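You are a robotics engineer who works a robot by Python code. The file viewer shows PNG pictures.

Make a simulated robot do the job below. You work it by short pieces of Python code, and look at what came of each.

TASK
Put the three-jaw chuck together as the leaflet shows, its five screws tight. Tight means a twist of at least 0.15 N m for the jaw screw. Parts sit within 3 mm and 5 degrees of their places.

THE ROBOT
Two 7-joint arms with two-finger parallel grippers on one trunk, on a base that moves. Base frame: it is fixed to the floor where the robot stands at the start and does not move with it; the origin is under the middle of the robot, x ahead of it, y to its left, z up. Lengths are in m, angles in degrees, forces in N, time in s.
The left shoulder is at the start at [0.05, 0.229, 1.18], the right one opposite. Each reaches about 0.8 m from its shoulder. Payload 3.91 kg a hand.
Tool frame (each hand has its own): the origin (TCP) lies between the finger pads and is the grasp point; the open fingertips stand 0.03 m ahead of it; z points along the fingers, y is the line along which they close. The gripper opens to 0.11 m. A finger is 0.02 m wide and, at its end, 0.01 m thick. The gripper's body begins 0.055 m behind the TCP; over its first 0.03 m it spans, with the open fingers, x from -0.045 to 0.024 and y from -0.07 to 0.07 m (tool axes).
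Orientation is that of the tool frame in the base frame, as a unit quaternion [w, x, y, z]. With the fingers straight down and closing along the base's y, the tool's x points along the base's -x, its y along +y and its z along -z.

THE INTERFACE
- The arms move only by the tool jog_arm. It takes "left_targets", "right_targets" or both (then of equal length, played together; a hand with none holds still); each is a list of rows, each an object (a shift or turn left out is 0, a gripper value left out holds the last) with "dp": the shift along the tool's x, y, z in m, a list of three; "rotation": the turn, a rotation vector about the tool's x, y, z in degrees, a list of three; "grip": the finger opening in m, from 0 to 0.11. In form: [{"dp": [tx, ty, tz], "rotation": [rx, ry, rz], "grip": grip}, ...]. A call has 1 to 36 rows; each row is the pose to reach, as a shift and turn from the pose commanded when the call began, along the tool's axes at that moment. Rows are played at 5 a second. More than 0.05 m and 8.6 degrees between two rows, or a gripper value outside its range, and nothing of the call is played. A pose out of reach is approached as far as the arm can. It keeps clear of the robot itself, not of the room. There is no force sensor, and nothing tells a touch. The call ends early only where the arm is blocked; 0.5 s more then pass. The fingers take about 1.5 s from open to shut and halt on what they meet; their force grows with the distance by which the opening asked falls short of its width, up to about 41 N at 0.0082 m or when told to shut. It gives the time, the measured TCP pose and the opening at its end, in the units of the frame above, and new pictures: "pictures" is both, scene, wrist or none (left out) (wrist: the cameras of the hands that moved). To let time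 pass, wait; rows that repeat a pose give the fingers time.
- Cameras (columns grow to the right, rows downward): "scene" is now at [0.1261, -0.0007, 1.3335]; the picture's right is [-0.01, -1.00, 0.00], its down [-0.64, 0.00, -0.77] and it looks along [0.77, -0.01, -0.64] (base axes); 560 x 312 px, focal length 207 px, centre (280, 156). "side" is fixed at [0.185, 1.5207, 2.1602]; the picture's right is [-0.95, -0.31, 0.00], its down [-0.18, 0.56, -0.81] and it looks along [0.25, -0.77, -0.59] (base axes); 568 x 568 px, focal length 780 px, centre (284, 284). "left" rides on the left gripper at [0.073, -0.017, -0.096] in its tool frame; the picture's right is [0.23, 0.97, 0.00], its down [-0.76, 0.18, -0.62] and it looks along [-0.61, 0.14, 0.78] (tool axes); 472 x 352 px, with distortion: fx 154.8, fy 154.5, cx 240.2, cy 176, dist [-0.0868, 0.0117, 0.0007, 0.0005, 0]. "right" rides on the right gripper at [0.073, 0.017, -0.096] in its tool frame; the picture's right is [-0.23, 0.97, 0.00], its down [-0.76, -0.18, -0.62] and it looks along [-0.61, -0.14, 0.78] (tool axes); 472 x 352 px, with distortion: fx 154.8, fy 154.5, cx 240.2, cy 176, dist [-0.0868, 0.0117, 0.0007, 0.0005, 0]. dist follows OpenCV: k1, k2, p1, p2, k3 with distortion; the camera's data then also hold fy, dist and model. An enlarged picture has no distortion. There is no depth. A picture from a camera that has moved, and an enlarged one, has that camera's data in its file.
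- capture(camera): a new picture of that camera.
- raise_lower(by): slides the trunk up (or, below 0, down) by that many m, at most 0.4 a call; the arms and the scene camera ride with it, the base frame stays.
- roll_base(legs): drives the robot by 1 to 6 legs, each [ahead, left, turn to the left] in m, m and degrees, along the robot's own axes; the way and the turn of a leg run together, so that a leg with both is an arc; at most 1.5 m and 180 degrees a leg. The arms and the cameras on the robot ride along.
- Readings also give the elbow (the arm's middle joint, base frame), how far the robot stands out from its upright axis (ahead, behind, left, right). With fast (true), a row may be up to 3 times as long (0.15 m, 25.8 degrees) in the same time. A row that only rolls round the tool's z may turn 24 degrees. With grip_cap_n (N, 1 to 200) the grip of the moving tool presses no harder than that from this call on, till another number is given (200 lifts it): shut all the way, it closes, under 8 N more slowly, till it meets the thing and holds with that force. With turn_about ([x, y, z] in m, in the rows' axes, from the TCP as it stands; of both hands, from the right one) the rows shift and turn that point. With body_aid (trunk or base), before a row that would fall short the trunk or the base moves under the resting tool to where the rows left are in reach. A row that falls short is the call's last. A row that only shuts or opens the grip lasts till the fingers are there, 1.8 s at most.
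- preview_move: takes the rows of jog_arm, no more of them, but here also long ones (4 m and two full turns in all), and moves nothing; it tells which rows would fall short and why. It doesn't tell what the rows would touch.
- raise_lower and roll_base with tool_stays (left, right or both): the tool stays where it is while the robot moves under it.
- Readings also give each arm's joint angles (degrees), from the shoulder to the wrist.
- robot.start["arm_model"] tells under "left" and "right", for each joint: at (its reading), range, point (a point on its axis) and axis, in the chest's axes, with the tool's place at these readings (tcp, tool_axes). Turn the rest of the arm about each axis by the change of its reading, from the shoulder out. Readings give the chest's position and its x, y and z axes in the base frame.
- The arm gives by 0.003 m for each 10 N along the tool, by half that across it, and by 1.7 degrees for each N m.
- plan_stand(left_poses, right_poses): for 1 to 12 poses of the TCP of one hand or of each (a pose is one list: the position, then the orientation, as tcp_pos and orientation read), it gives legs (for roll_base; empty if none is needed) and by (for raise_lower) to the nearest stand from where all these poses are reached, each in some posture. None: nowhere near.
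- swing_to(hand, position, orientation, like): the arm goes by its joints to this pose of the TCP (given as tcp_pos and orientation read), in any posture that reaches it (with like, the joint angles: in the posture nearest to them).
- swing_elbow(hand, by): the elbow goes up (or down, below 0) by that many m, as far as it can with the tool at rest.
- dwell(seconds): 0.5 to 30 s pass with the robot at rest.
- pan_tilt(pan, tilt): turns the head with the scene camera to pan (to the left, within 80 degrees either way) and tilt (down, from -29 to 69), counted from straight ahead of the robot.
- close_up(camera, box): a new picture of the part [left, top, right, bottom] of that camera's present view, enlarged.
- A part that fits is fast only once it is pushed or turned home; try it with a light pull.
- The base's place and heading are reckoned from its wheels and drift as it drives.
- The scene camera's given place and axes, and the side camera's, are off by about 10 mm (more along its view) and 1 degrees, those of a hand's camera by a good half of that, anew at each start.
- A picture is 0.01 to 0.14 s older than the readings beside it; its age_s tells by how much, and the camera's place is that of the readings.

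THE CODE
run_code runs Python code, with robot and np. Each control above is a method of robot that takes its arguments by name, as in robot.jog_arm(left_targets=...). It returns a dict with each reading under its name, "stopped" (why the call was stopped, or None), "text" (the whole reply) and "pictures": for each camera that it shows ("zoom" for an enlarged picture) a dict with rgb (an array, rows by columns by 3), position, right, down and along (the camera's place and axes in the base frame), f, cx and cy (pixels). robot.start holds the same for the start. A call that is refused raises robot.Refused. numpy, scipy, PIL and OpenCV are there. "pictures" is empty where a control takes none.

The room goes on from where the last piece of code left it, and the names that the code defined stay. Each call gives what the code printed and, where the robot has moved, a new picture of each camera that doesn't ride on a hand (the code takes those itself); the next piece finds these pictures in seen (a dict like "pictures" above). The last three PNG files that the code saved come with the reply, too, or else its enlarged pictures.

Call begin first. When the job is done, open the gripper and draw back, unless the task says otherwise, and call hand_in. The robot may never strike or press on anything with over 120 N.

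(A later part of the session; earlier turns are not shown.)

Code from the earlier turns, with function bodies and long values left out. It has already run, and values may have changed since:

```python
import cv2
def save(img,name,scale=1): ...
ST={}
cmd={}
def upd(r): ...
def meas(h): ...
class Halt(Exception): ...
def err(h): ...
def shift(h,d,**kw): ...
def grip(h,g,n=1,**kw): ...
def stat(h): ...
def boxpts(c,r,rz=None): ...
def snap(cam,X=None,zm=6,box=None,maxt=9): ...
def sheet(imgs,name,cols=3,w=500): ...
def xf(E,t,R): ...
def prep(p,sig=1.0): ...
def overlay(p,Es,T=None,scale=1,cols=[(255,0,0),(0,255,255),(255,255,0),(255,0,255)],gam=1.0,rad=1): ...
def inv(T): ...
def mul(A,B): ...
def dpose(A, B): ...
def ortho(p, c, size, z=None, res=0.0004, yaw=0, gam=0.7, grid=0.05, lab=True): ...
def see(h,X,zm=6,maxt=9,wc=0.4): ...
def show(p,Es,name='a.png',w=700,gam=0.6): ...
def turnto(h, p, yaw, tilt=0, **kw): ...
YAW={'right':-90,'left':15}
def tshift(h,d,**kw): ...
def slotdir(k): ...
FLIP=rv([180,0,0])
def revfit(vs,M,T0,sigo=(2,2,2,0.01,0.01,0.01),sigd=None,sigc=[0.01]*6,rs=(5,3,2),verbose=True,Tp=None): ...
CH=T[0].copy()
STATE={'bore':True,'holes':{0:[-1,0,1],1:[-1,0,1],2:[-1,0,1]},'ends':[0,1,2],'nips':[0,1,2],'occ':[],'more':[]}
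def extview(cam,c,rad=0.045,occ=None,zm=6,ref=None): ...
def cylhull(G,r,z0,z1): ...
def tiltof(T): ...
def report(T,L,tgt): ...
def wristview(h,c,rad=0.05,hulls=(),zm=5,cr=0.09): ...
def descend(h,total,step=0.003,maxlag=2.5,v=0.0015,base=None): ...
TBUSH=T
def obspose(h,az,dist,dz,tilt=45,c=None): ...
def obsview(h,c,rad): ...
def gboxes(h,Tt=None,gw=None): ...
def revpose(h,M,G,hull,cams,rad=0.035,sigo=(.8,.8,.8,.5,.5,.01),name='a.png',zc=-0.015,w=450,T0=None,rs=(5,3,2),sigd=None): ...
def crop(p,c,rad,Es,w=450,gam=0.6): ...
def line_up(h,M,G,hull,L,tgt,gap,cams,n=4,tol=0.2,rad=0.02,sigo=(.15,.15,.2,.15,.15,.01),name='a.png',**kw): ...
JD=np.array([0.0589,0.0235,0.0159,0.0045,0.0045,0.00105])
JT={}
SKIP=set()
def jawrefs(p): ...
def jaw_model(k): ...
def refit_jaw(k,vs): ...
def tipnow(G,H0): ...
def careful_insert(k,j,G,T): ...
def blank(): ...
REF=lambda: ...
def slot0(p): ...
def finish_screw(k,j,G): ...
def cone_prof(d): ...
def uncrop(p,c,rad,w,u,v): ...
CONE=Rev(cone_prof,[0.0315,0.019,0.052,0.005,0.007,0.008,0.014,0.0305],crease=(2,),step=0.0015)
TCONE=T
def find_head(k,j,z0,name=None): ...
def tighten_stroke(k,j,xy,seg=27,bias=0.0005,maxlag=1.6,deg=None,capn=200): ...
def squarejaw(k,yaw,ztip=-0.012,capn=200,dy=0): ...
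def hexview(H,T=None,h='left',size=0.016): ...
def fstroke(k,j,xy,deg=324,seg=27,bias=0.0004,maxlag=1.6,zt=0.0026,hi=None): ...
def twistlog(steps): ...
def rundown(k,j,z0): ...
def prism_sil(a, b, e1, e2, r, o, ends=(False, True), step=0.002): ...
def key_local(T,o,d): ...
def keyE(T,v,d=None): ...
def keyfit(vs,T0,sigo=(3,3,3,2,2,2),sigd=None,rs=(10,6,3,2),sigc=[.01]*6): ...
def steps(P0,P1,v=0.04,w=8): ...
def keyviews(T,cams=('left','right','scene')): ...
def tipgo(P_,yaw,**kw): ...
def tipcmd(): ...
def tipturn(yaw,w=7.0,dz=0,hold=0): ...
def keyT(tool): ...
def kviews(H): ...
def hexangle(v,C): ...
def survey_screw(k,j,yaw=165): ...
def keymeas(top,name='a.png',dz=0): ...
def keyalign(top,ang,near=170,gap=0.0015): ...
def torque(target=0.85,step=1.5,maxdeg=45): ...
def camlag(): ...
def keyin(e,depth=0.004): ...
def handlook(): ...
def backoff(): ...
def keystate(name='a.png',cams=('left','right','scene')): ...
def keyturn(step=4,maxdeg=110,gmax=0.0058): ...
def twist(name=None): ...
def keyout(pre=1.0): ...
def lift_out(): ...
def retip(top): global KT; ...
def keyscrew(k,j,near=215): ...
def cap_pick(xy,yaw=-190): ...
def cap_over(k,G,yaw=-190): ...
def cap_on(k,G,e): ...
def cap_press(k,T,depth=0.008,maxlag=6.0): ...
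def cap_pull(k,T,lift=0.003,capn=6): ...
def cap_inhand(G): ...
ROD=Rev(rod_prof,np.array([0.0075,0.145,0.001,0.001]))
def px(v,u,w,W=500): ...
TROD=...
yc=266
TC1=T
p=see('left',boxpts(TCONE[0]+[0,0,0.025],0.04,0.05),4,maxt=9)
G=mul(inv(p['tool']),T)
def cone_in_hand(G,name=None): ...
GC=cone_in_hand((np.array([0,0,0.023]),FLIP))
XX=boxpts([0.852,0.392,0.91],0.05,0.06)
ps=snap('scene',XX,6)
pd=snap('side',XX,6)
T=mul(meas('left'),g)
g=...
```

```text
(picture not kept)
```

```python
GC=(g[0],FLIP)
turnto('left',[0.73,0.39,0.965],yc,v=0.012);turnto('left',[0.72,0.33,1.02],240,v=0.012,w=4);g=cone_in_hand(GC)
turnto('left',[0.72,0.15,1.03],230,v=0.015,w=4);turnto('left',[CH[0],CH[1],1.03],230,v=0.015);g=cone_in_hand(GC);stat('left')
T=mul(meas('left'),g)
OP=obspose('right',255,0.33,0.09);turnto('right',OP[0],-285,45)
po=see('right',np.vstack([boxpts(T[0]+[0,0,0.01],0.045,0.06),boxpts(CH,0.05,0.01)]),6,maxt=6);prep(po)
im=overlay(po,[CONE.E(T,po)],scale=700/po['rgb'].shape[1],gam=0.6)[::-1,::-1];save(im.copy(),'a.png')
```

```text
rev good/n ['136/208'] d [-0.04  0.17  0.52 -0.11  0.05  0.  ] 
in tool [ 0.02 -0.25 23.12] tilt [0.22 0.13] gw 0.0639 err [-3.8 -2.4 -1.3]
  rev good/n ['113/207'] d [ 0.09  0.1   0.15  0.03 -0.12  0.  ] 
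in tool [ 0.03 -0.13 23.49] tilt [-0.04 -0.06] gw 0.0639 err [-1.  -1.4 -1.7]
left p [ 0.7389 -0.0112  1.0283] err [-0.96 -1.4  -1.7 ] [ 0.06  0.15 -0.05] g 0.0639 q [78.2, 14.4, -80.1, 102.1, -99.7, 99.1, 146.1] el [0.7487, 0.2862, 1.1757] t 2103.7
at 2105 s; pictures: scene, side, a.png
```

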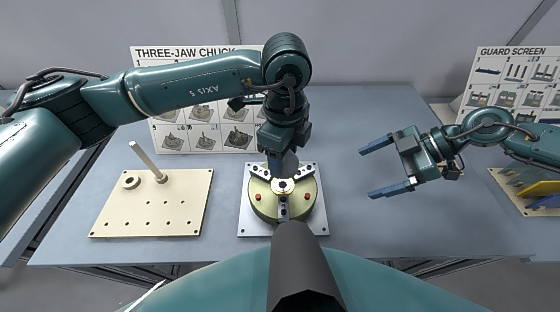

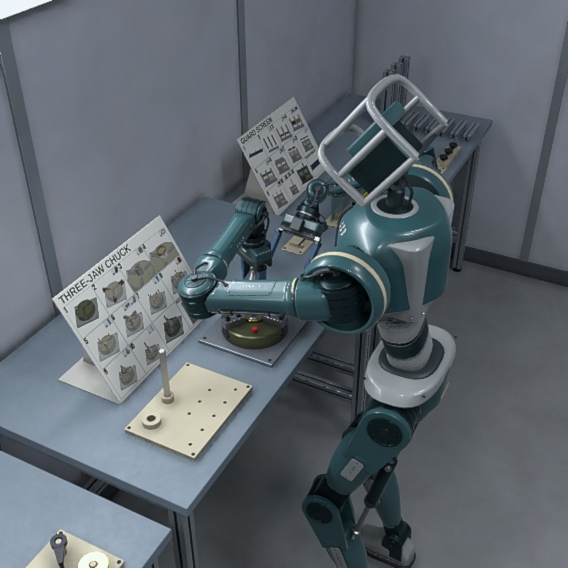

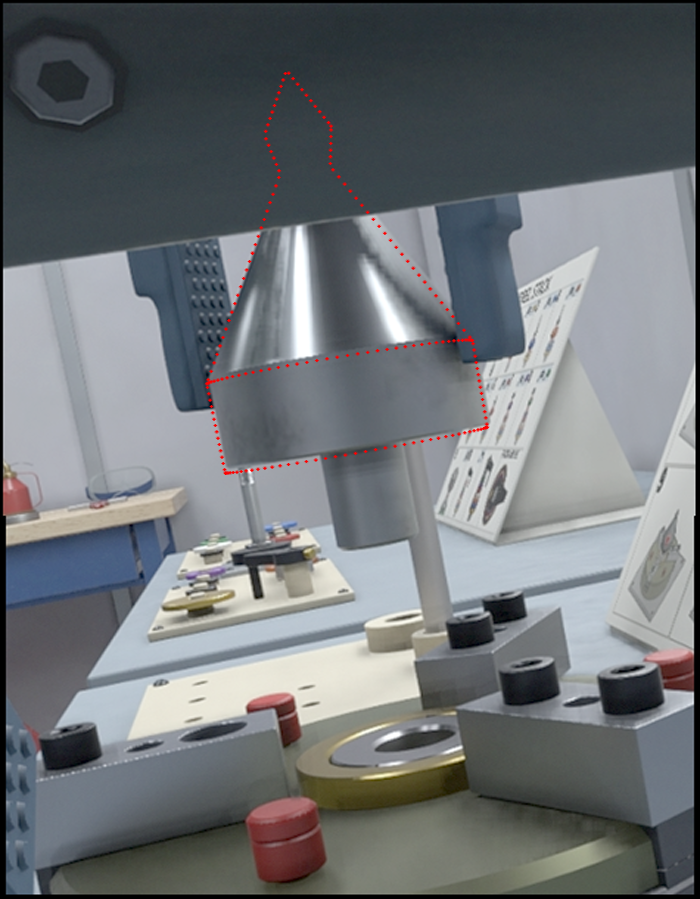

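```python
def cone2_prof(d):
    R,hb,hc,rn,rk,hk,ht,rs,ls,cs=d
    return [(0,-hb-ls),(rs-cs,-hb-ls),(rs,-hb-ls+cs),(rs,-hb),(R,-hb),(R,0),(rn,hc),(rk,hc+hk),(0,hc+hk+ht)]
print({k:v for k,v in CONE.__dict__.items()})
import copy
CONE2=copy.copy(CONE);CONE2.prof=cone2_prof;CONE2.d=np.r_[CONE.d[:7],0.010,0.022,0.0015]
po['occ']=gboxes('left')
T,d=revfit([po],CONE2,T,sigo=(1,1,1,.3,.3,.01),sigd=(.001,.5,.001,.001,.001,.001,.001,.5,2,.5),rs=(8,5,3,2));CONE2.d=d;CONE2.h=d[1]+d[8]
im=overlay(po,[CONE2.E(T,po)],scale=600/po['rgb'].shape[1],gam=0.6)[::-1,::-1];save(im.copy(),'b.png')
print(TBUSH,CH,CONE2.h)
LC=CONE2.h;tgt=np.r_[TBUSH[0][:2],CH[2]+0.008]
GC=(np.array([0,-0.0001,0.0234]),FLIP);hull=cylhull(GC,0.033,-LC,0.0)
turnto('left',[tgt[0]+0.0008,tgt[1]+0.001,tgt[2]+LC+0.0234+0.020],230,v=0.008)
T=revpose('left',CONE2,GC,hull,('left','right','scene'),rad=0.05,zc=-0.02,sigo=(.4,.4,.5,.3,.3,.01),w=450);report(T,LC,tgt)
```

```text
{'prof': <function cone_prof at 0x7fdce9515f80>, 'd': array([0.0319, 0.0212, 0.0459, 0.0059, 0.0078, 0.0092, 0.0141, 0.0317]), 'crease': (2,), 'zmin': -9, 'step': 0.0015}
  rev good/n ['119/223'] d [ 0.64 -1.02  0.97  0.25  0.1   0.  ] [31.87 21.15 45.85  5.9   7.82  9.21 14.05 10.03 24.15  0.06]
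(array([ 0.7398, -0.0099,  0.91  ]), array([[ 1.    , -0.    ,  0.0002],
       [-0.    ,  1.    ,  0.002 ],
       [-0.0002, -0.002 ,  1.    ]])) [ 0.7399 -0.0098  0.902 ] 0.0452996816674436
  wrist ref n=361 med=0.32 [-0.42 -2.26 -1.99  0.04  0.19  0.12]
  rev good/n ['84/172', '78/220', '52/181'] d [ 0.01  0.1   0.35 -0.56  0.34  0.  ] 
  in hand [ 0.08 -0.16 23.05] tilt [ 0.65 -0.1 ]
  tip-tgt [-0.19 -1.49 18.36] tilt [0.53 0.52]
at 2106 s; pictures: scene, side, b.png, a.png
```

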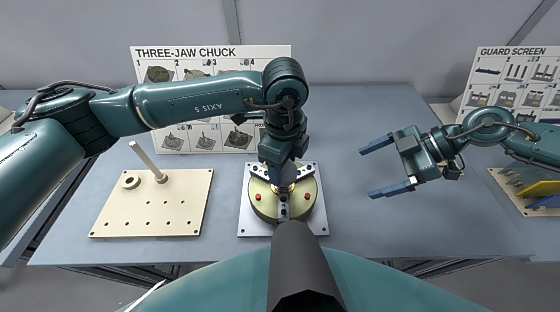

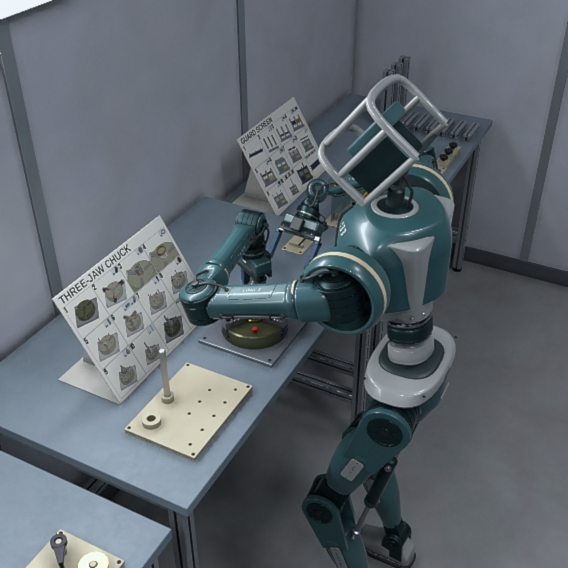

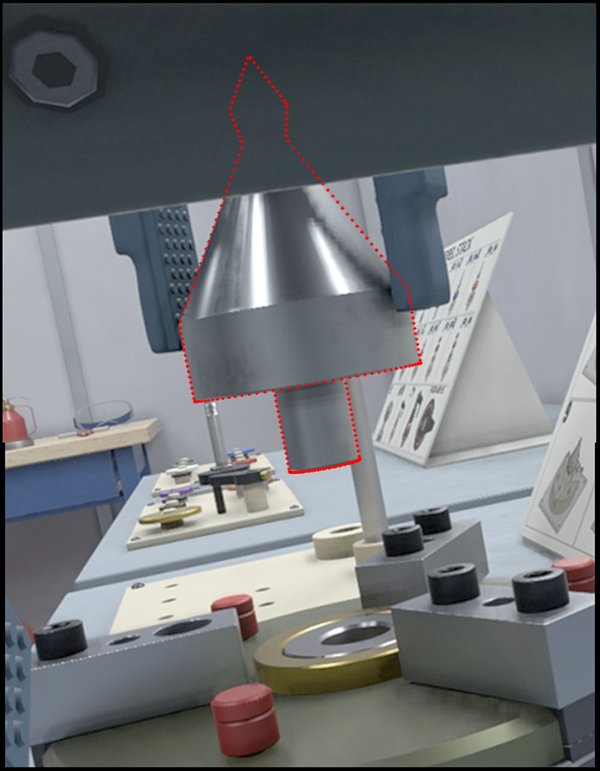

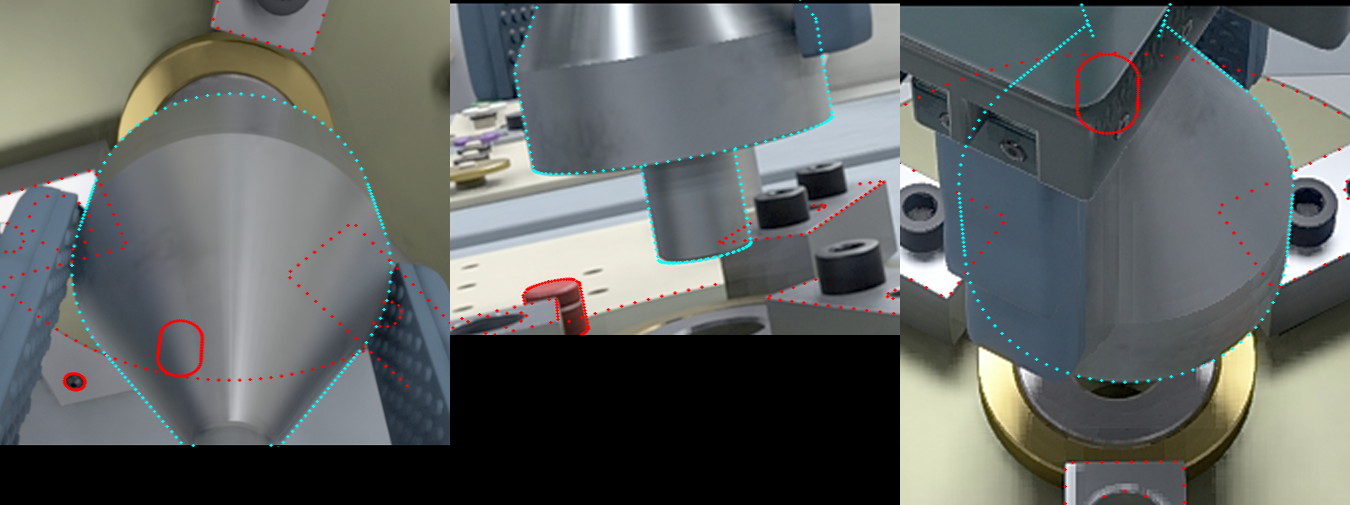

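```python
CONE2.crease=(5,)
hull=np.vstack([cylhull(GC,0.033,-0.022,0.0),cylhull(GC,0.009,0.04,0.06),cylhull(GC,0.011,-LC,-0.02)])
GC=(np.array([0.00005,-0.00015,0.0232]),FLIP)
T,e=line_up('left',CONE2,GC,hull,LC,tgt,0.0025,('left','right','scene'),rad=0.05,sigo=(.25,.25,.3,.25,.25,.01))
```

```text
wrist ref n=362 med=0.29 [-0.44 -2.29 -2.01  0.06  0.17  0.12]
  rev good/n ['90/205', '91/244', '69/222'] d [-0.04  0.03  0.17 -0.38  0.09  0.  ] 
  in hand [ 0.04 -0.2  23.03] tilt [ 0.35 -0.18]
  tip-tgt [-0.04 -1.37 18.37] tilt [0.26 0.33]
  wrist ref n=368 med=0.29 [-0.88 -3.13 -1.59  0.06  0.12  0.14]
  rev good/n ['98/205', '119/243', '73/222'] d [-0.04 -0.01  0.1  -0.37  0.13  0.  ] 
  in hand [ 0.02 -0.18 23.1 ] tilt [ 0.37 -0.13]
  tip-tgt [-0.44 -1.47  6.02] tilt [0.26 0.31]
  wrist ref n=373 med=0.28 [-0.66 -3.35 -1.53  0.05  0.18  0.13]
  rev good/n ['112/207', '107/244', '72/222'] d [-0.07  0.01  0.2  -0.29 -0.06  0.  ] 
  in hand [ 0.02 -0.21 23.  ] tilt [ 0.18 -0.23]
  tip-tgt [ 0.23 -0.3   3.36] tilt [0.12 0.24]
  wrist ref n=373 med=0.28 [-0.61 -3.6  -1.39  0.05  0.15  0.13]
  rev good/n ['106/207', '107/244', '73/222'] d [-0.07  0.03  0.18 -0.29 -0.    0.  ] 
  in hand [ 0.03 -0.22 23.02] tilt [ 0.22 -0.19]
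  tip-tgt [ 0.15 -0.36  3.49] tilt [0.15 0.23]
at 2108 s; pictures: scene, side, a.png
```

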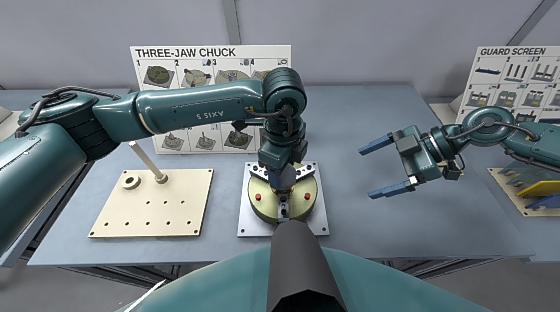

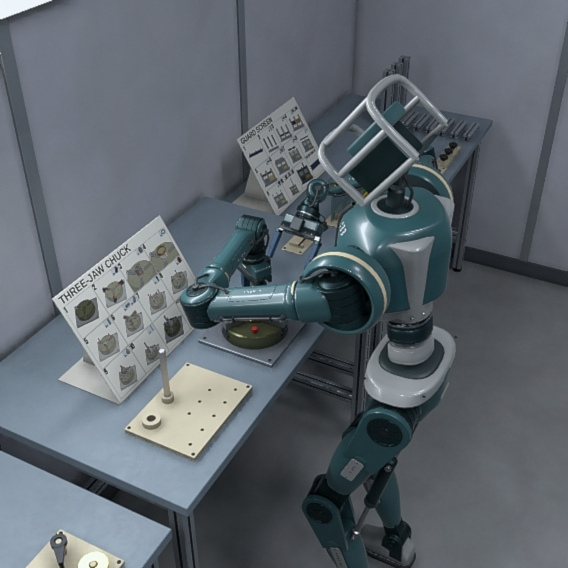

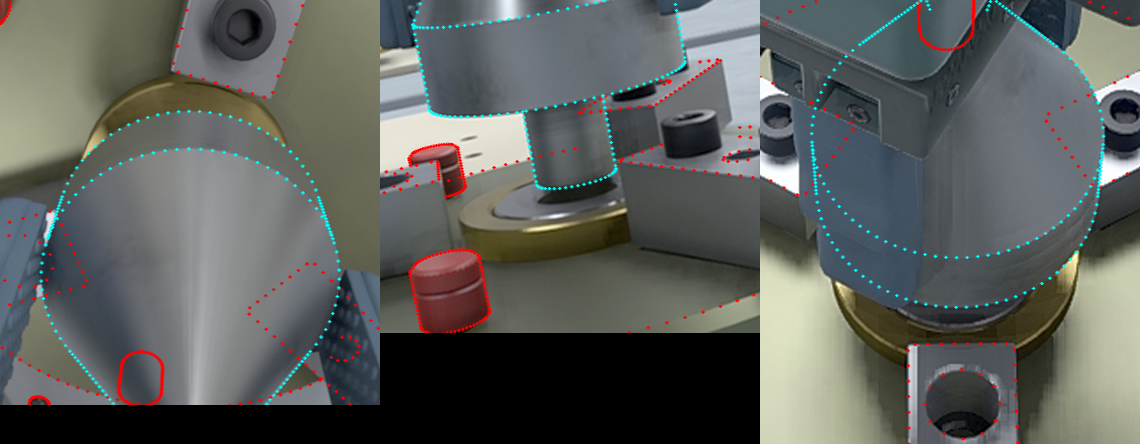

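```python
zb=err('left')[0][2];print(zb)
shift('left',[-0.0001,0.0003,0])
d,l=descend('left',0.0125,0.0025,2.6,base=zb)
T=revpose('left',CONE2,GC,hull,('left','right','scene'),rad=0.05,zc=-0.02,sigo=(.3,.3,.6,.3,.3,.01),w=420);e=report(T,LC,tgt);stat('left')
```

```text
-0.8726755996825153
descend 12.5 lags [-1.0, -0.4, -2.1, -0.9, -0.1]
  wrist ref n=366 med=0.24 [-0.73 -3.52 -1.68  0.05  0.17  0.13]
  rev good/n ['115/207', '84/241', '73/222'] d [-0.09  0.02  0.16 -0.28 -0.1   0.  ] 
  in hand [ 0.01 -0.24 23.04] tilt [ 0.15 -0.26]
  tip-tgt [-0.03  0.01 -9.32] tilt [0.06 0.23]
left p [ 0.7402 -0.0089  0.9697] err [-0.64 -2.49 -0.97] [ 0.06  0.15 -0.05] g 0.0639 q [72.9, 15.3, -84.8, 100.8, -106.0, 93.7, 144.5] el [0.7427, 0.2912, 1.1442] t 2111.6
at 2112 s; pictures: scene, side, a.png
```

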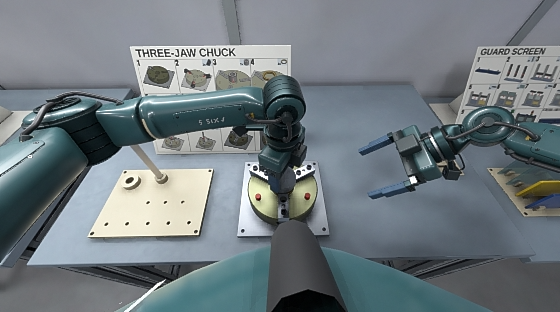

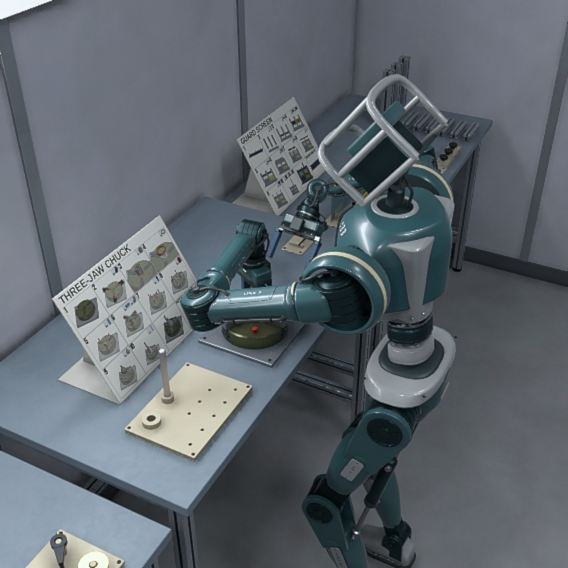

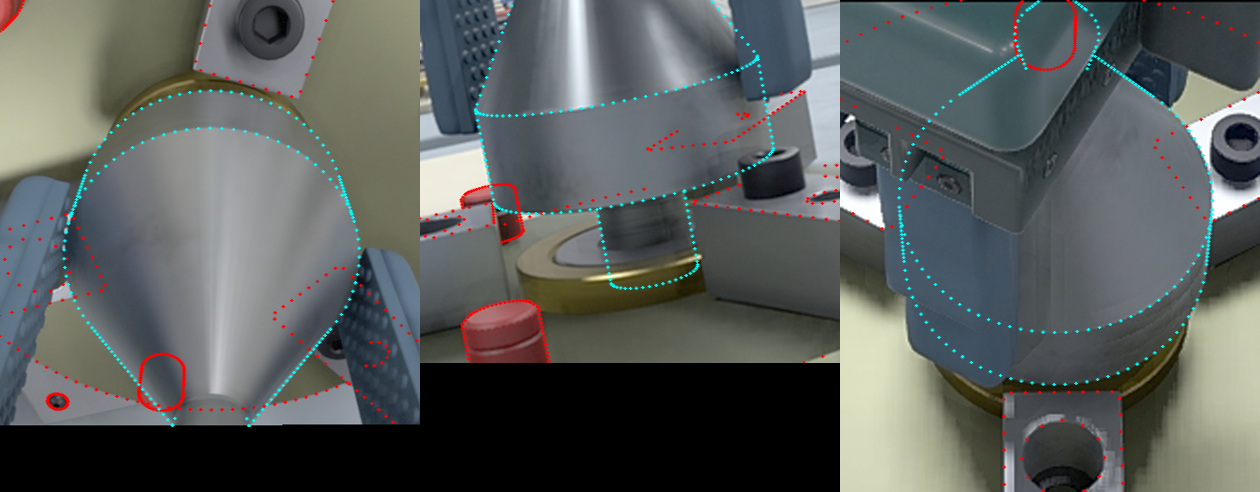

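```python
d,l=descend('left',0.0165,0.0025,3.0,base=-1.2)
T=revpose('left',CONE2,GC,hull,('left','right','scene'),rad=0.05,zc=-0.02,sigo=(.3,.3,.6,.3,.3,.01),w=420);e=report(T,LC,tgt);stat('left');print('band bottom',(T[0][2]-CONE2.d[1]-CH[2])*1000)
```

```text
descend 5.0 lags [2.0, 4.3]
  wrist ref n=365 med=0.26 [-0.74 -3.46  1.43  0.06  0.35  0.12]
  rev good/n ['110/207', '72/242', '69/221'] d [-0.09 -0.05  0.29  0.15 -0.08  0.  ] 
  in hand [-0.05 -0.19 22.91] tilt [-0.16  0.04]
  tip-tgt [ -0.28   0.35 -11.08] tilt [ 0.27 -0.21]
left p [ 0.7395 -0.0106  0.9688] err [-1.34 -4.19  3.13] [0.11 0.3  0.05] g 0.0639 q [72.7, 15.3, -84.9, 100.5, -106.0, 93.5, 144.2] el [0.7431, 0.2938, 1.1464] t 2113.0
band bottom 21.074225110310984
at 2113 s; pictures: scene, side, a.png
```

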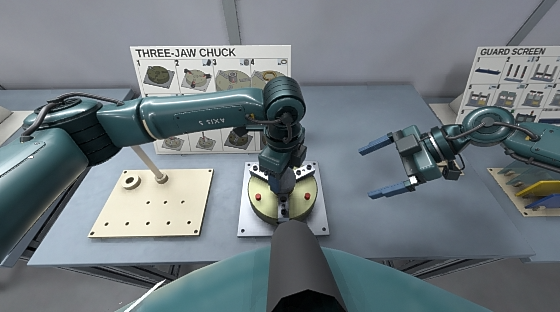

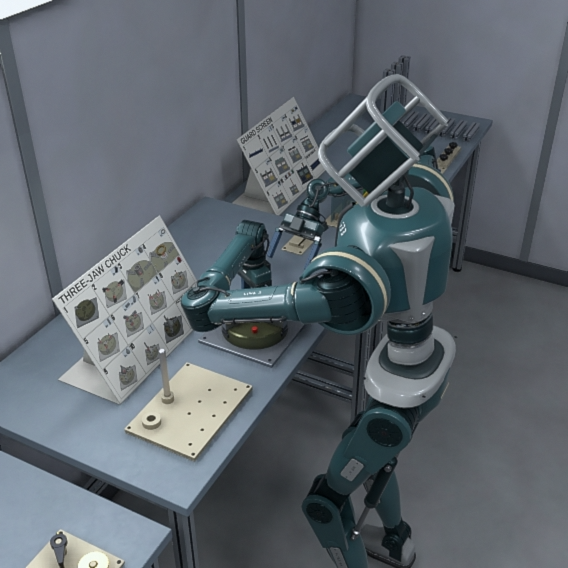

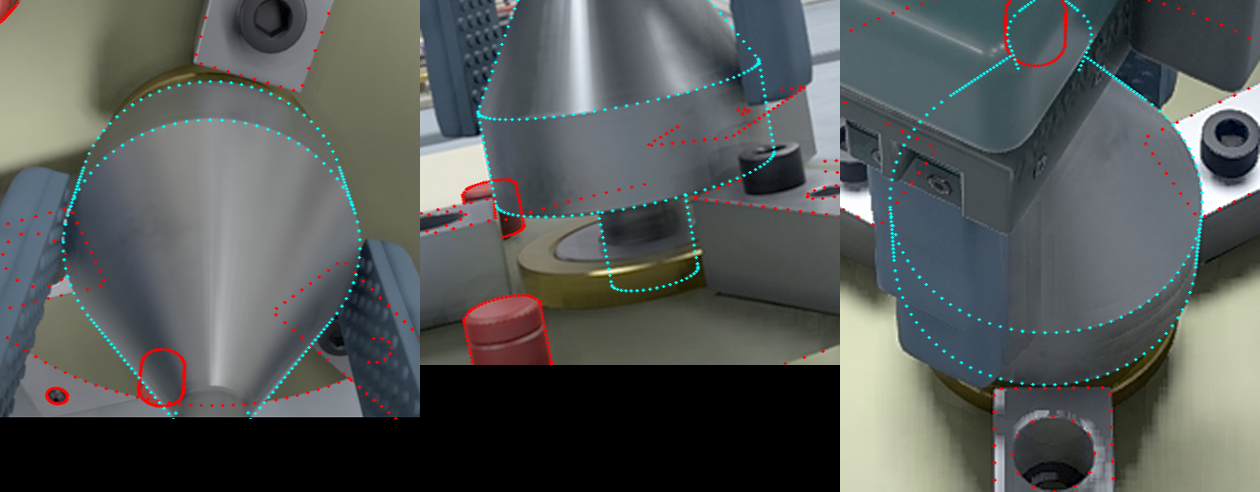

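```python
shift('left',[0,0,0.006],v=0.002,hold=1);shift('left',[0,0,0.016],v=0.003,hold=1);stat('left');g=cone_in_hand(GC)
shift('left',[0,0,0.04],v=0.008);turnto('left',[0.71,0.22,1.03],230,v=0.015)
turnto('right',[0.69,-0.24,1.04],-285,0);turnto('right',[0.71,-0.15,1.03],-190,grip=0.06);turnto('right',[CH[0],CH[1],0.985],-190)
SKIP.clear();SKIP.update({0,1,2})
vs=[wristview('right',CH+[0,0,0.02],0.095)]
turnto('right',[CH[0],CH[1],0.985],-70);vs.append(wristview('right',CH+[0,0,0.02],0.095))
turnto('right',[CH[0],CH[1],0.985],40);vs.append(wristview('right',CH+[0,0,0.02],0.095))
for k in range(3):
    refit_jaw(k,vs);P_,R_=JT[k];print('   face dist',round(((CH-P_)@R_[:,0]-JD[0]/2)*1000,2),'lateral',round((CH-P_)@R_[:,1]*1000,2))
SKIP.clear()
ims=[]
for v in vs:
    im=ortho(v,CH+[0,0,0.0207],0.1,res=0.0002,grid=0);cv2.circle(im,(250,250),int(31.87/0.2),(255,0,0),1);ims.append(im)
sheet(ims,'a.png',3,500)
```

```text
left p [ 0.7394 -0.0089  0.9872] err [-1.44 -2.49 -0.47] [0.06 0.15 0.16] g 0.0639 q [74.4, 15.4, -83.3, 101.6, -104.2, 95.4, 144.9] el [0.7436, 0.2916, 1.153] t 2115.6
  rev good/n ['115/205'] d [ 0.05  0.2   0.46 -0.37  0.2   0.  ] 
in tool [ 0.23 -0.24 22.74] tilt [0.26 0.36] gw 0.0639 err [-1.4 -2.5 -0.5]
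  wrist ref n=212 med=0.19 [ 0.46 -1.13 -0.26  0.03  0.07 -0.08]
  wrist ref n=286 med=0.20 [ 1.08 -0.61 -0.21 -0.14  0.18  0.08]
  wrist ref n=351 med=0.27 [ 1.11 -0.78 -0.11  0.09  0.34 -0.41]
  coarse 0.89 [-0. -0.  0.] 0
  fit n [67, 71, 72] / 72 med px [0.31, 0.36, 0.26] d [ 0.03  0.09 -0.04  0.    0.   -0.11]
  jaw 0 rel [ 0.03 -0.6   0.28  0.    0.   -0.35]
   face dist 33.49 lateral 0.73
  coarse 0.89 [-0. -0.  0.] 0
  fit n [59, 50, 57] / 60 med px [0.2, 0.69, 0.26] d [ 0.09 -0.02  0.09  0.    0.   -0.15]
  jaw 1 rel [-0.09 -0.25  0.31  0.    0.   -2.02]
   face dist 33.51 lateral 2.85
  coarse 0.9 [-0. -0.  0.] 0
  fit n [57, 60, 52] / 60 med px [0.31, 0.52, 0.39] d [-0.05 -0.09  0.14  0.    0.   -0.06]
  jaw 2 rel [-0.69  0.39  0.1   0.    0.   -1.98]
   face dist 34.33 lateral 1.59
at 2135 s; pictures: scene, side, a.png
```

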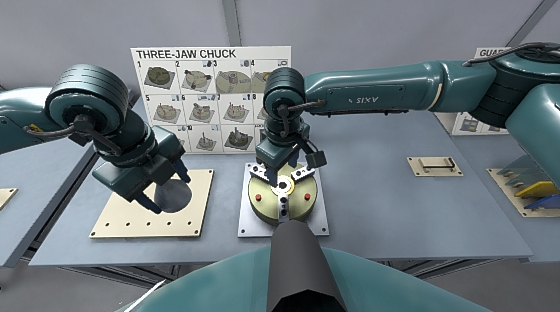

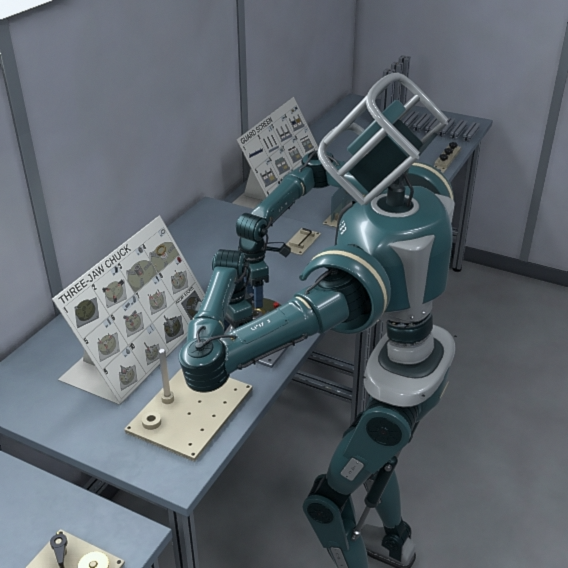

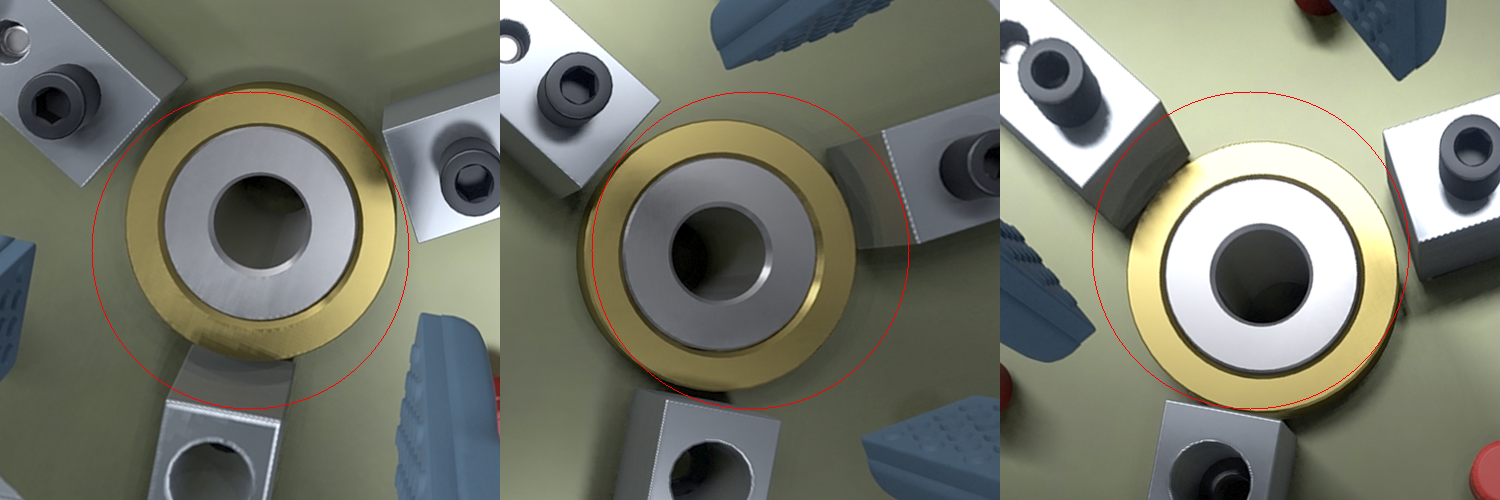

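```python
def movejaw(k,yaw,dr,h='right',ztip=-0.010,capn=25,dy=0,gopen=0.045,zup=0.02):
    SKIP.clear();SKIP.add(k);c=JT[k][0]+slotdir(k)*0.008
    turnto(h,[*cmd[h][0][:2],max(cmd[h][0][2],c[2]+0.03+zup)],YAW[h]);turnto(h,c+[0,0,0.03+zup],yaw,grip=gopen)
    p=wristview(h,c,0.04);off=dpose(cmd[h],p['tool'])
    turnto(h,c+[-off[0]/1000,-off[1]/1000,0.03+ztip],yaw+dy,v=0.01)
    gw=grip(h,0.0,2,grip_cap_n=capn);p0=meas(h)[0];shift(h,slotdir(k)*dr,v=0.001,hold=1);print('gw',gw,'moved',round((meas(h)[0]-p0)@slotdir(k)*1000,2))
    grip(h,gopen,2);shift(h,[0,0,zup-ztip],v=0.01,hold=1)
    vs=[wristview(h,c,0.04),extview('scene',c,0.04)]
    JT[k]=(JT[k][0]+slotdir(k)*dr*0.7,JT[k][1]);refit_jaw(k,vs);SKIP.clear()
    return [crop(v,JT[k][0],0.04,[xf(jaw_model(k)(None),*JT[k])],350) for v in vs]
ims=movejaw(1,-70.12,0.0015,dy=0.5)
ims+=movejaw(0,-190.12,0.0015)
sheet(ims,'a.png',4,350)
```

```text
wrist ref n=351 med=0.28 [ 1.02 -1.6  -0.41 -0.12  0.25 -0.18]
gw 0.0235 moved 0.13
  wrist ref n=362 med=0.26 [ 0.45 -0.56  0.91  0.23  0.13 -0.31]
  coarse 0.75 [-0.3  0.6  0. ] 1
  fit n [56, 47] / 60 med px [0.52, 0.17] d [-0.04  0.07  0.08  0.    0.    0.27]
  jaw 1 rel [-0.39 -0.17  0.39  0.    0.   -0.75]
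  wrist ref n=368 med=0.29 [ 0.45  0.42  0.51 -0.1  -0.07 -0.36]
gw 0.0234 moved 0.51
  wrist ref n=365 med=0.28 [ 0.69 -0.64  0.41  0.06  0.3  -0.07]
  coarse 0.65 [ 0.3 -0.   0. ] 0
  fit n [71, 27] / 72 med px [0.22, 0.4] d [ 0.07  0.01 -0.01  0.    0.    0.08]
  jaw 0 rel [-0.66 -0.52  0.27  0.    0.   -0.27]
at 2154 s; pictures: scene, side, a.png
```

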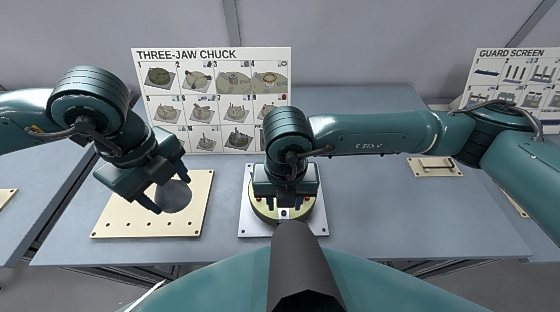

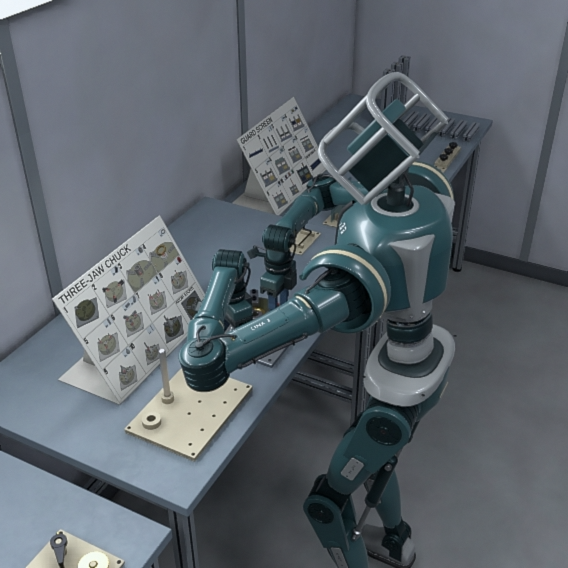

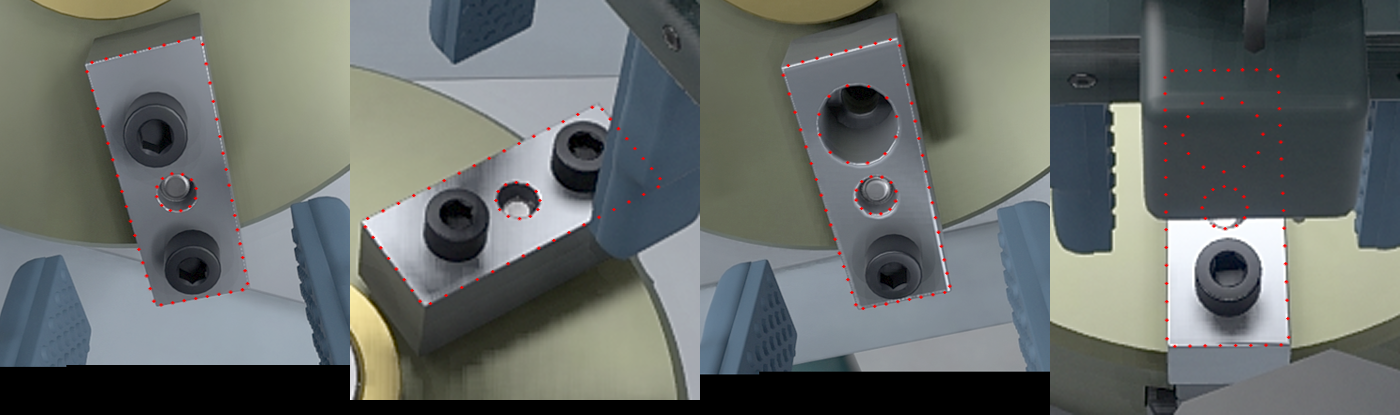

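```python
ims=movejaw(0,-190.12,0.0018)
ims+=movejaw(1,-70.12,0.0024,dy=0.5)
sheet(ims,'a.png',4,350)
```

```text
wrist ref n=367 med=0.29 [ 0.3  -0.75  0.7   0.05  0.37 -0.09]
gw 0.0235 moved 1.62
  wrist ref n=367 med=0.28 [ 0.56 -0.75  1.37 -0.15 -0.08 -0.11]
  scene ref weak 47 0.035634005202726526 [ 0.01    0.0107  0.0418 -0.0393 -0.5013  0.3456]
  coarse 0.63 [-0.3  0.9  0. ] 0
  fit n [72, 24] / 72 med px [0.19, 0.48] d [ 0.04 -0.08  0.05  0.    0.    0.1 ]
  jaw 0 rel [-2.32  0.23  0.31  0.    0.   -0.17]
  wrist ref n=348 med=0.26 [ 1.24 -1.2  -0.06 -0.02  0.25  0.  ]
gw 0.0235 moved 1.96
  wrist ref n=350 med=0.24 [ 0.87 -0.59  0.54  0.04  0.24 -0.29]
  coarse 0.74 [-0.   0.3  0. ] 0
  fit n [60, 47] / 60 med px [0.55, 0.2] d [-0.06 -0.01  0.04  0.    0.    0.08]
  jaw 1 rel [-1.77 -0.21  0.42  0.    0.   -0.67]
at 2170 s; pictures: scene, side, a.png
```

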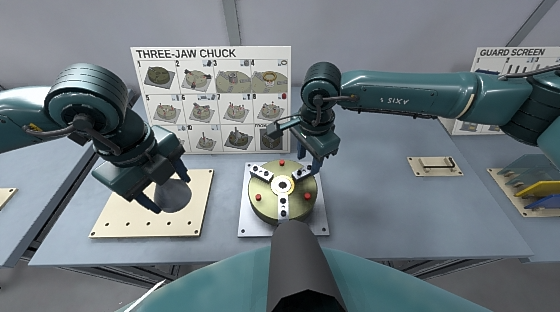

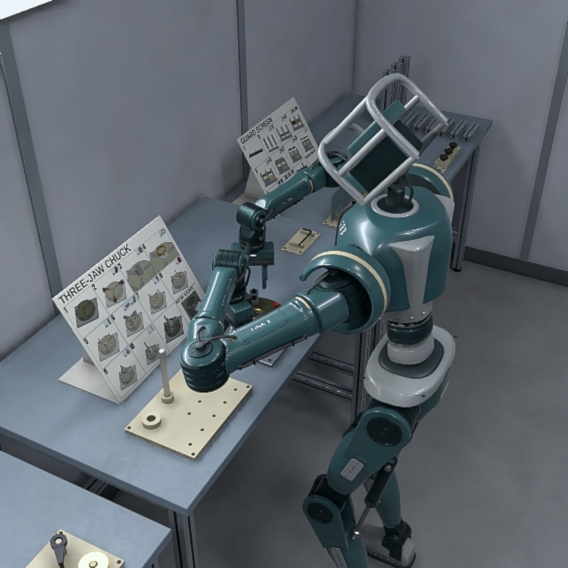

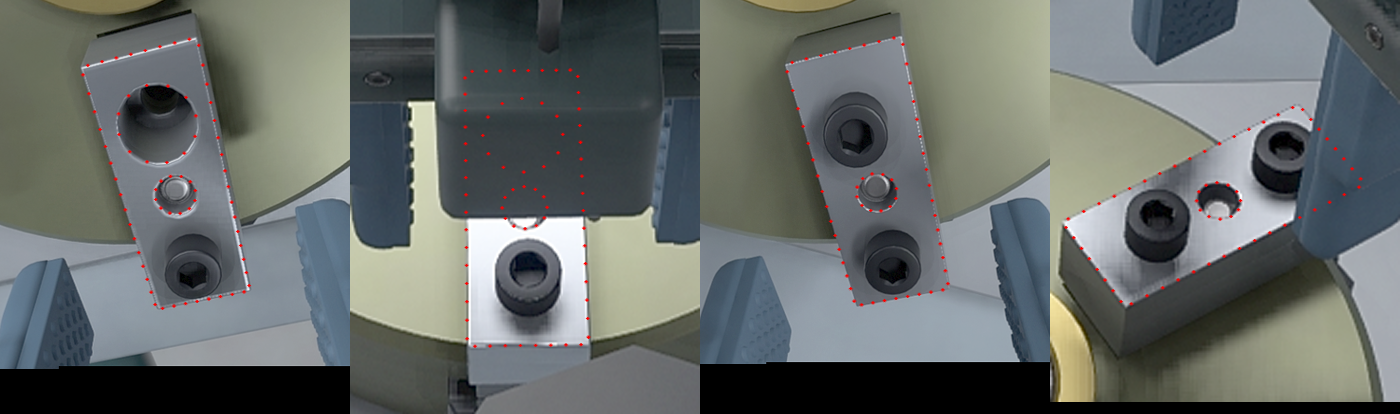

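```python
shift('right',[0,0,0.05],v=0.02);turnto('right',[0.70,-0.2,1.04],-190);turnto('right',[0.69,-0.24,1.04],-285,grip=0.11)
OP=obspose('right',255,0.33,0.10);turnto('right',OP[0],-285,45)
g=cone_in_hand(GC);GC=(g[0],FLIP)
turnto('left',[CH[0],CH[1]+0.002,1.03],230,v=0.015);turnto('left',[tgt[0]+0.0008,tgt[1]+0.003,tgt[2]+LC+0.023+0.008],230,v=0.008)
T,e=line_up('left',CONE2,GC,hull,LC,tgt,0.0025,('left','right','scene'),rad=0.05,sigo=(.25,.25,.3,.25,.25,.01))
```

```text
rev good/n ['113/206'] d [-0.1   0.12  0.28 -0.27  0.22  0.  ] 
in tool [ 0.07 -0.3  22.92] tilt [0.29 0.27] gw 0.0639 err [-0.6 -3.2 -0.6]
  wrist ref n=365 med=0.26 [-0.59 -2.28 -1.3   0.05  0.16  0.14]
  rev good/n ['102/207', '111/241', '75/222'] d [ 0.08 -0.09 -0.15 -0.32  0.09  0.  ] 
  in hand [ 0.05 -0.19 23.07] tilt [ 0.3  -0.13]
  tip-tgt [-0.16  0.69  6.63] tilt [0.25 0.27]
  wrist ref n=369 med=0.26 [-1.05 -2.33 -0.82  0.07  0.12  0.11]
  rev good/n ['101/207', '101/241', '72/223'] d [ 0.04 -0.08 -0.13 -0.27  0.04  0.  ] 
  in hand [ 0.04 -0.22 23.05] tilt [ 0.23 -0.14]
  tip-tgt [-0.48  0.34  3.82] tilt [0.16 0.2 ]
  wrist ref n=364 med=0.26 [-0.5  -2.79 -0.15  0.09  0.16  0.12]
  rev good/n ['102/207', '98/241', '70/223'] d [ 0.06 -0.09 -0.13 -0.31  0.05  0.  ] 
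  in hand [ 0.04 -0.2  23.05] tilt [ 0.27 -0.16]
  tip-tgt [ 0.29 -0.33  3.44] tilt [0.21 0.22]
  wrist ref n=368 med=0.23 [-0.31 -2.7  -0.12  0.04  0.15  0.11]
  rev good/n ['103/207', '100/241', '70/223'] d [ 0.06 -0.09 -0.13 -0.3   0.05  0.  ] 
  in hand [ 0.05 -0.2  23.05] tilt [ 0.26 -0.16]
  tip-tgt [ 0.35 -0.11  3.46] tilt [0.19 0.26]
at 2187 s; pictures: scene, side, a.png
```

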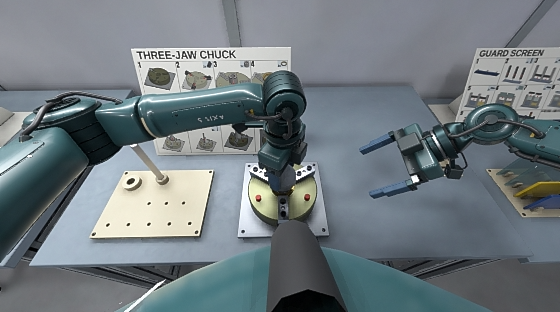

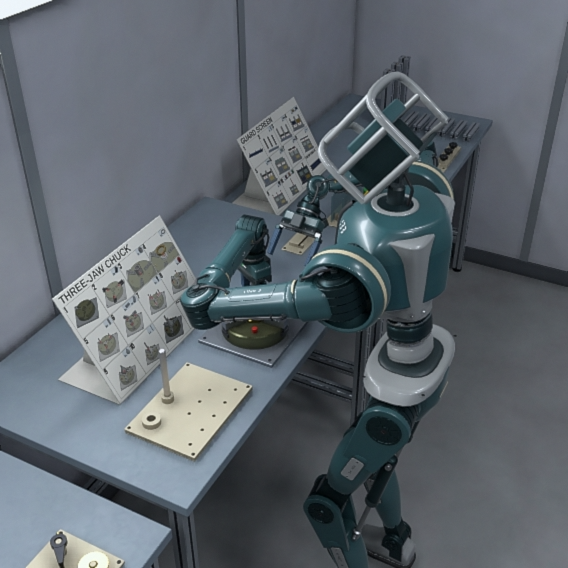

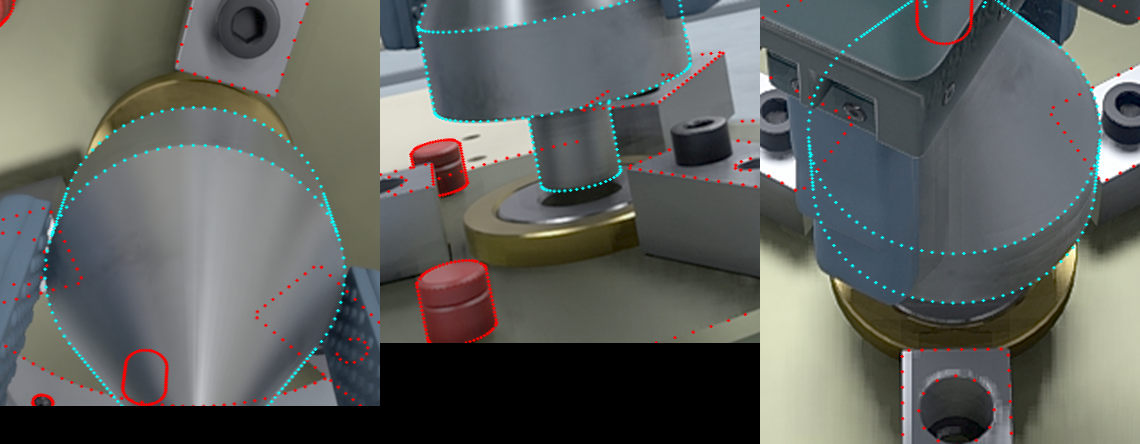

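```python
shift('left',[-0.0002,0,0])
d,l=descend('left',0.0295,0.0025,2.8,base=-0.7)
T=revpose('left',CONE2,GC,hull,('left','right','scene'),rad=0.05,zc=-0.02,sigo=(.3,.3,.6,.3,.3,.01),w=420);e=report(T,LC,tgt);stat('left');print('band bottom',(T[0][2]-CONE2.d[1]-CH[2])*1000)
```

```text
descend 29.5 lags [1.1, 0.3, -0.0, 1.0, -0.5, 0.5, 1.0, 1.0, -0.1, -0.7, 0.3, 2.3]
  wrist ref n=357 med=0.23 [-0.19 -2.55  2.14  0.1   0.01  0.17]
  rev good/n ['91/207', '74/238', '56/223'] d [-0.03 -0.14 -0.07  0.15 -0.17  0.  ] 
  in hand [-0.05 -0.24 22.99] tilt [-0.23 -0.03]
  tip-tgt [  0.51   0.43 -23.71] tilt [-0.17 -0.26]
left p [ 0.7393 -0.0095  0.954 ] err [-1.34 -2.17  1.59] [0.21 0.1  0.16] g 0.0639 q [70.4, 15.1, -85.4, 99.6, -108.8, 92.6, 143.6] el [0.7386, 0.2907, 1.1387] t 2196.2
band bottom 8.441341243137002
at 2196 s; pictures: scene, side, a.png
```

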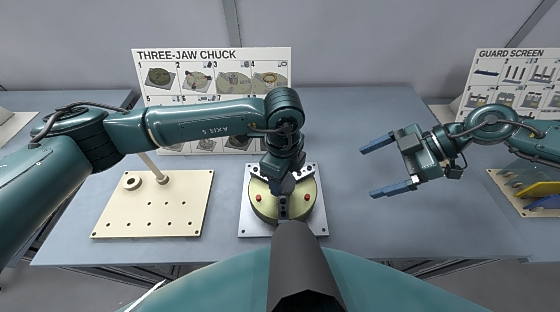

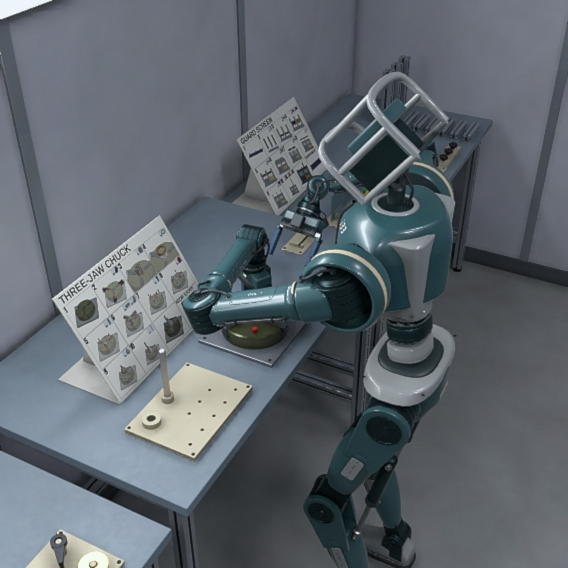

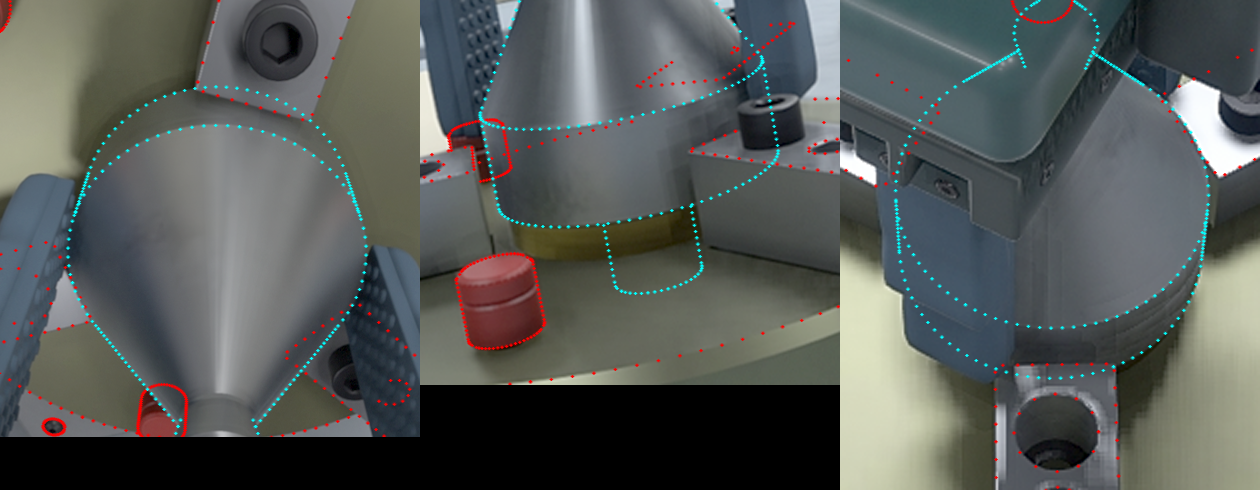

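```python
d,l=descend('left',0.004,0.002,6,base=-0.7)
T=revpose('left',CONE2,GC,hull,('left','right','scene'),rad=0.05,zc=-0.02,sigo=(.3,.3,.6,.3,.3,.01),name=None);e=report(T,LC,tgt);print('band bottom',(T[0][2]-CONE2.d[1]-CH[2])*1000)
shift('left',[0,0,0.005],v=0.002,hold=1);grip('left',0.072,3);shift('left',[0,0,0.012],v=0.004);shift('left',[0,0,0.03],v=0.01,grip=0.08);shift('left',[0,0,0.04],v=0.015,hold=1)
CONE2.zmin=-CONE2.d[1]-0.0001
TCN=(np.r_[tgt[:2],CH[2]+0.008+CONE2.d[1]],np.eye(3))
cbox=(TCN,np.array([-.027,-.027,-0.021]),np.array([.027,.027,0.008]));cbox2=(TCN,np.array([-.013,-.013,0.0]),np.array([.013,.013,0.035]))
def conecheck(cams=('left','right','scene'),h='left'):
    n=len(STATE['occ']);STATE['occ']+=[cbox,cbox2]
    try: vs=[wristview(c,TCN[0],0.05) if c==h else obsview(c,TCN[0]+[0,0,.02],0.06) if c in('left','right') else extview(c,TCN[0]+[0,0,.02],0.06) for c in cams]
    finally: del STATE['occ'][n:]
    for v in vs: v['occ']=[b for b in v['occ'] if b is not cbox and b is not cbox2]
    T,_=revfit(vs,CONE2,TCN,sigo=(.7,.7,1,.7,.7,.01));print('cone rel',np.round((T[0]-TCN[0])*1000,2),'tilt',np.round(tiltof(T),2))
    sheet([crop(v,TCN[0]+[0,0,0.02],0.075,[CONE2.E(T,v)],420) for v in vs],'a.png',len(vs),420);return T
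T=conecheck();stat('left')
```

```text
descend 4.0 lags [4.3, 6.3]
  wrist ref n=201 med=0.57 [-1.5  -4.34  3.98 -0.16 -0.1  -0.02]
  rev good/n ['123/207', '21/238', '26/223'] d [ 0.13  0.16  0.4   0.01 -0.    0.  ] 
  in hand [ 0.27 -0.3  22.52] tilt [-0.01  0.  ]
  tip-tgt [ -0.64  -1.49 -25.4 ] tilt [-0.1   0.15]
band bottom 6.748819883594215
  wrist ref n=504 med=0.29 [-0.4  -4.09 -1.87  0.06 -0.04  0.1 ]
  rev good/n ['135/191', '121/198', '162/222'] d [0.1  0.3  0.34 0.11 0.02 0.  ] 
cone rel [0.1  0.3  0.34] tilt [ 0.02 -0.11]
left p [ 0.7401 -0.0103  1.0343] err [-0.54 -2.97 -1.11] [ 0.15 -0.06  0.05] g 0.0801 q [77.1, 14.5, -79.0, 102.3, -100.7, 100.1, 145.8] el [0.7488, 0.2851, 1.1731] t 2202.8
at 2203 s; pictures: scene, side, a.png
```

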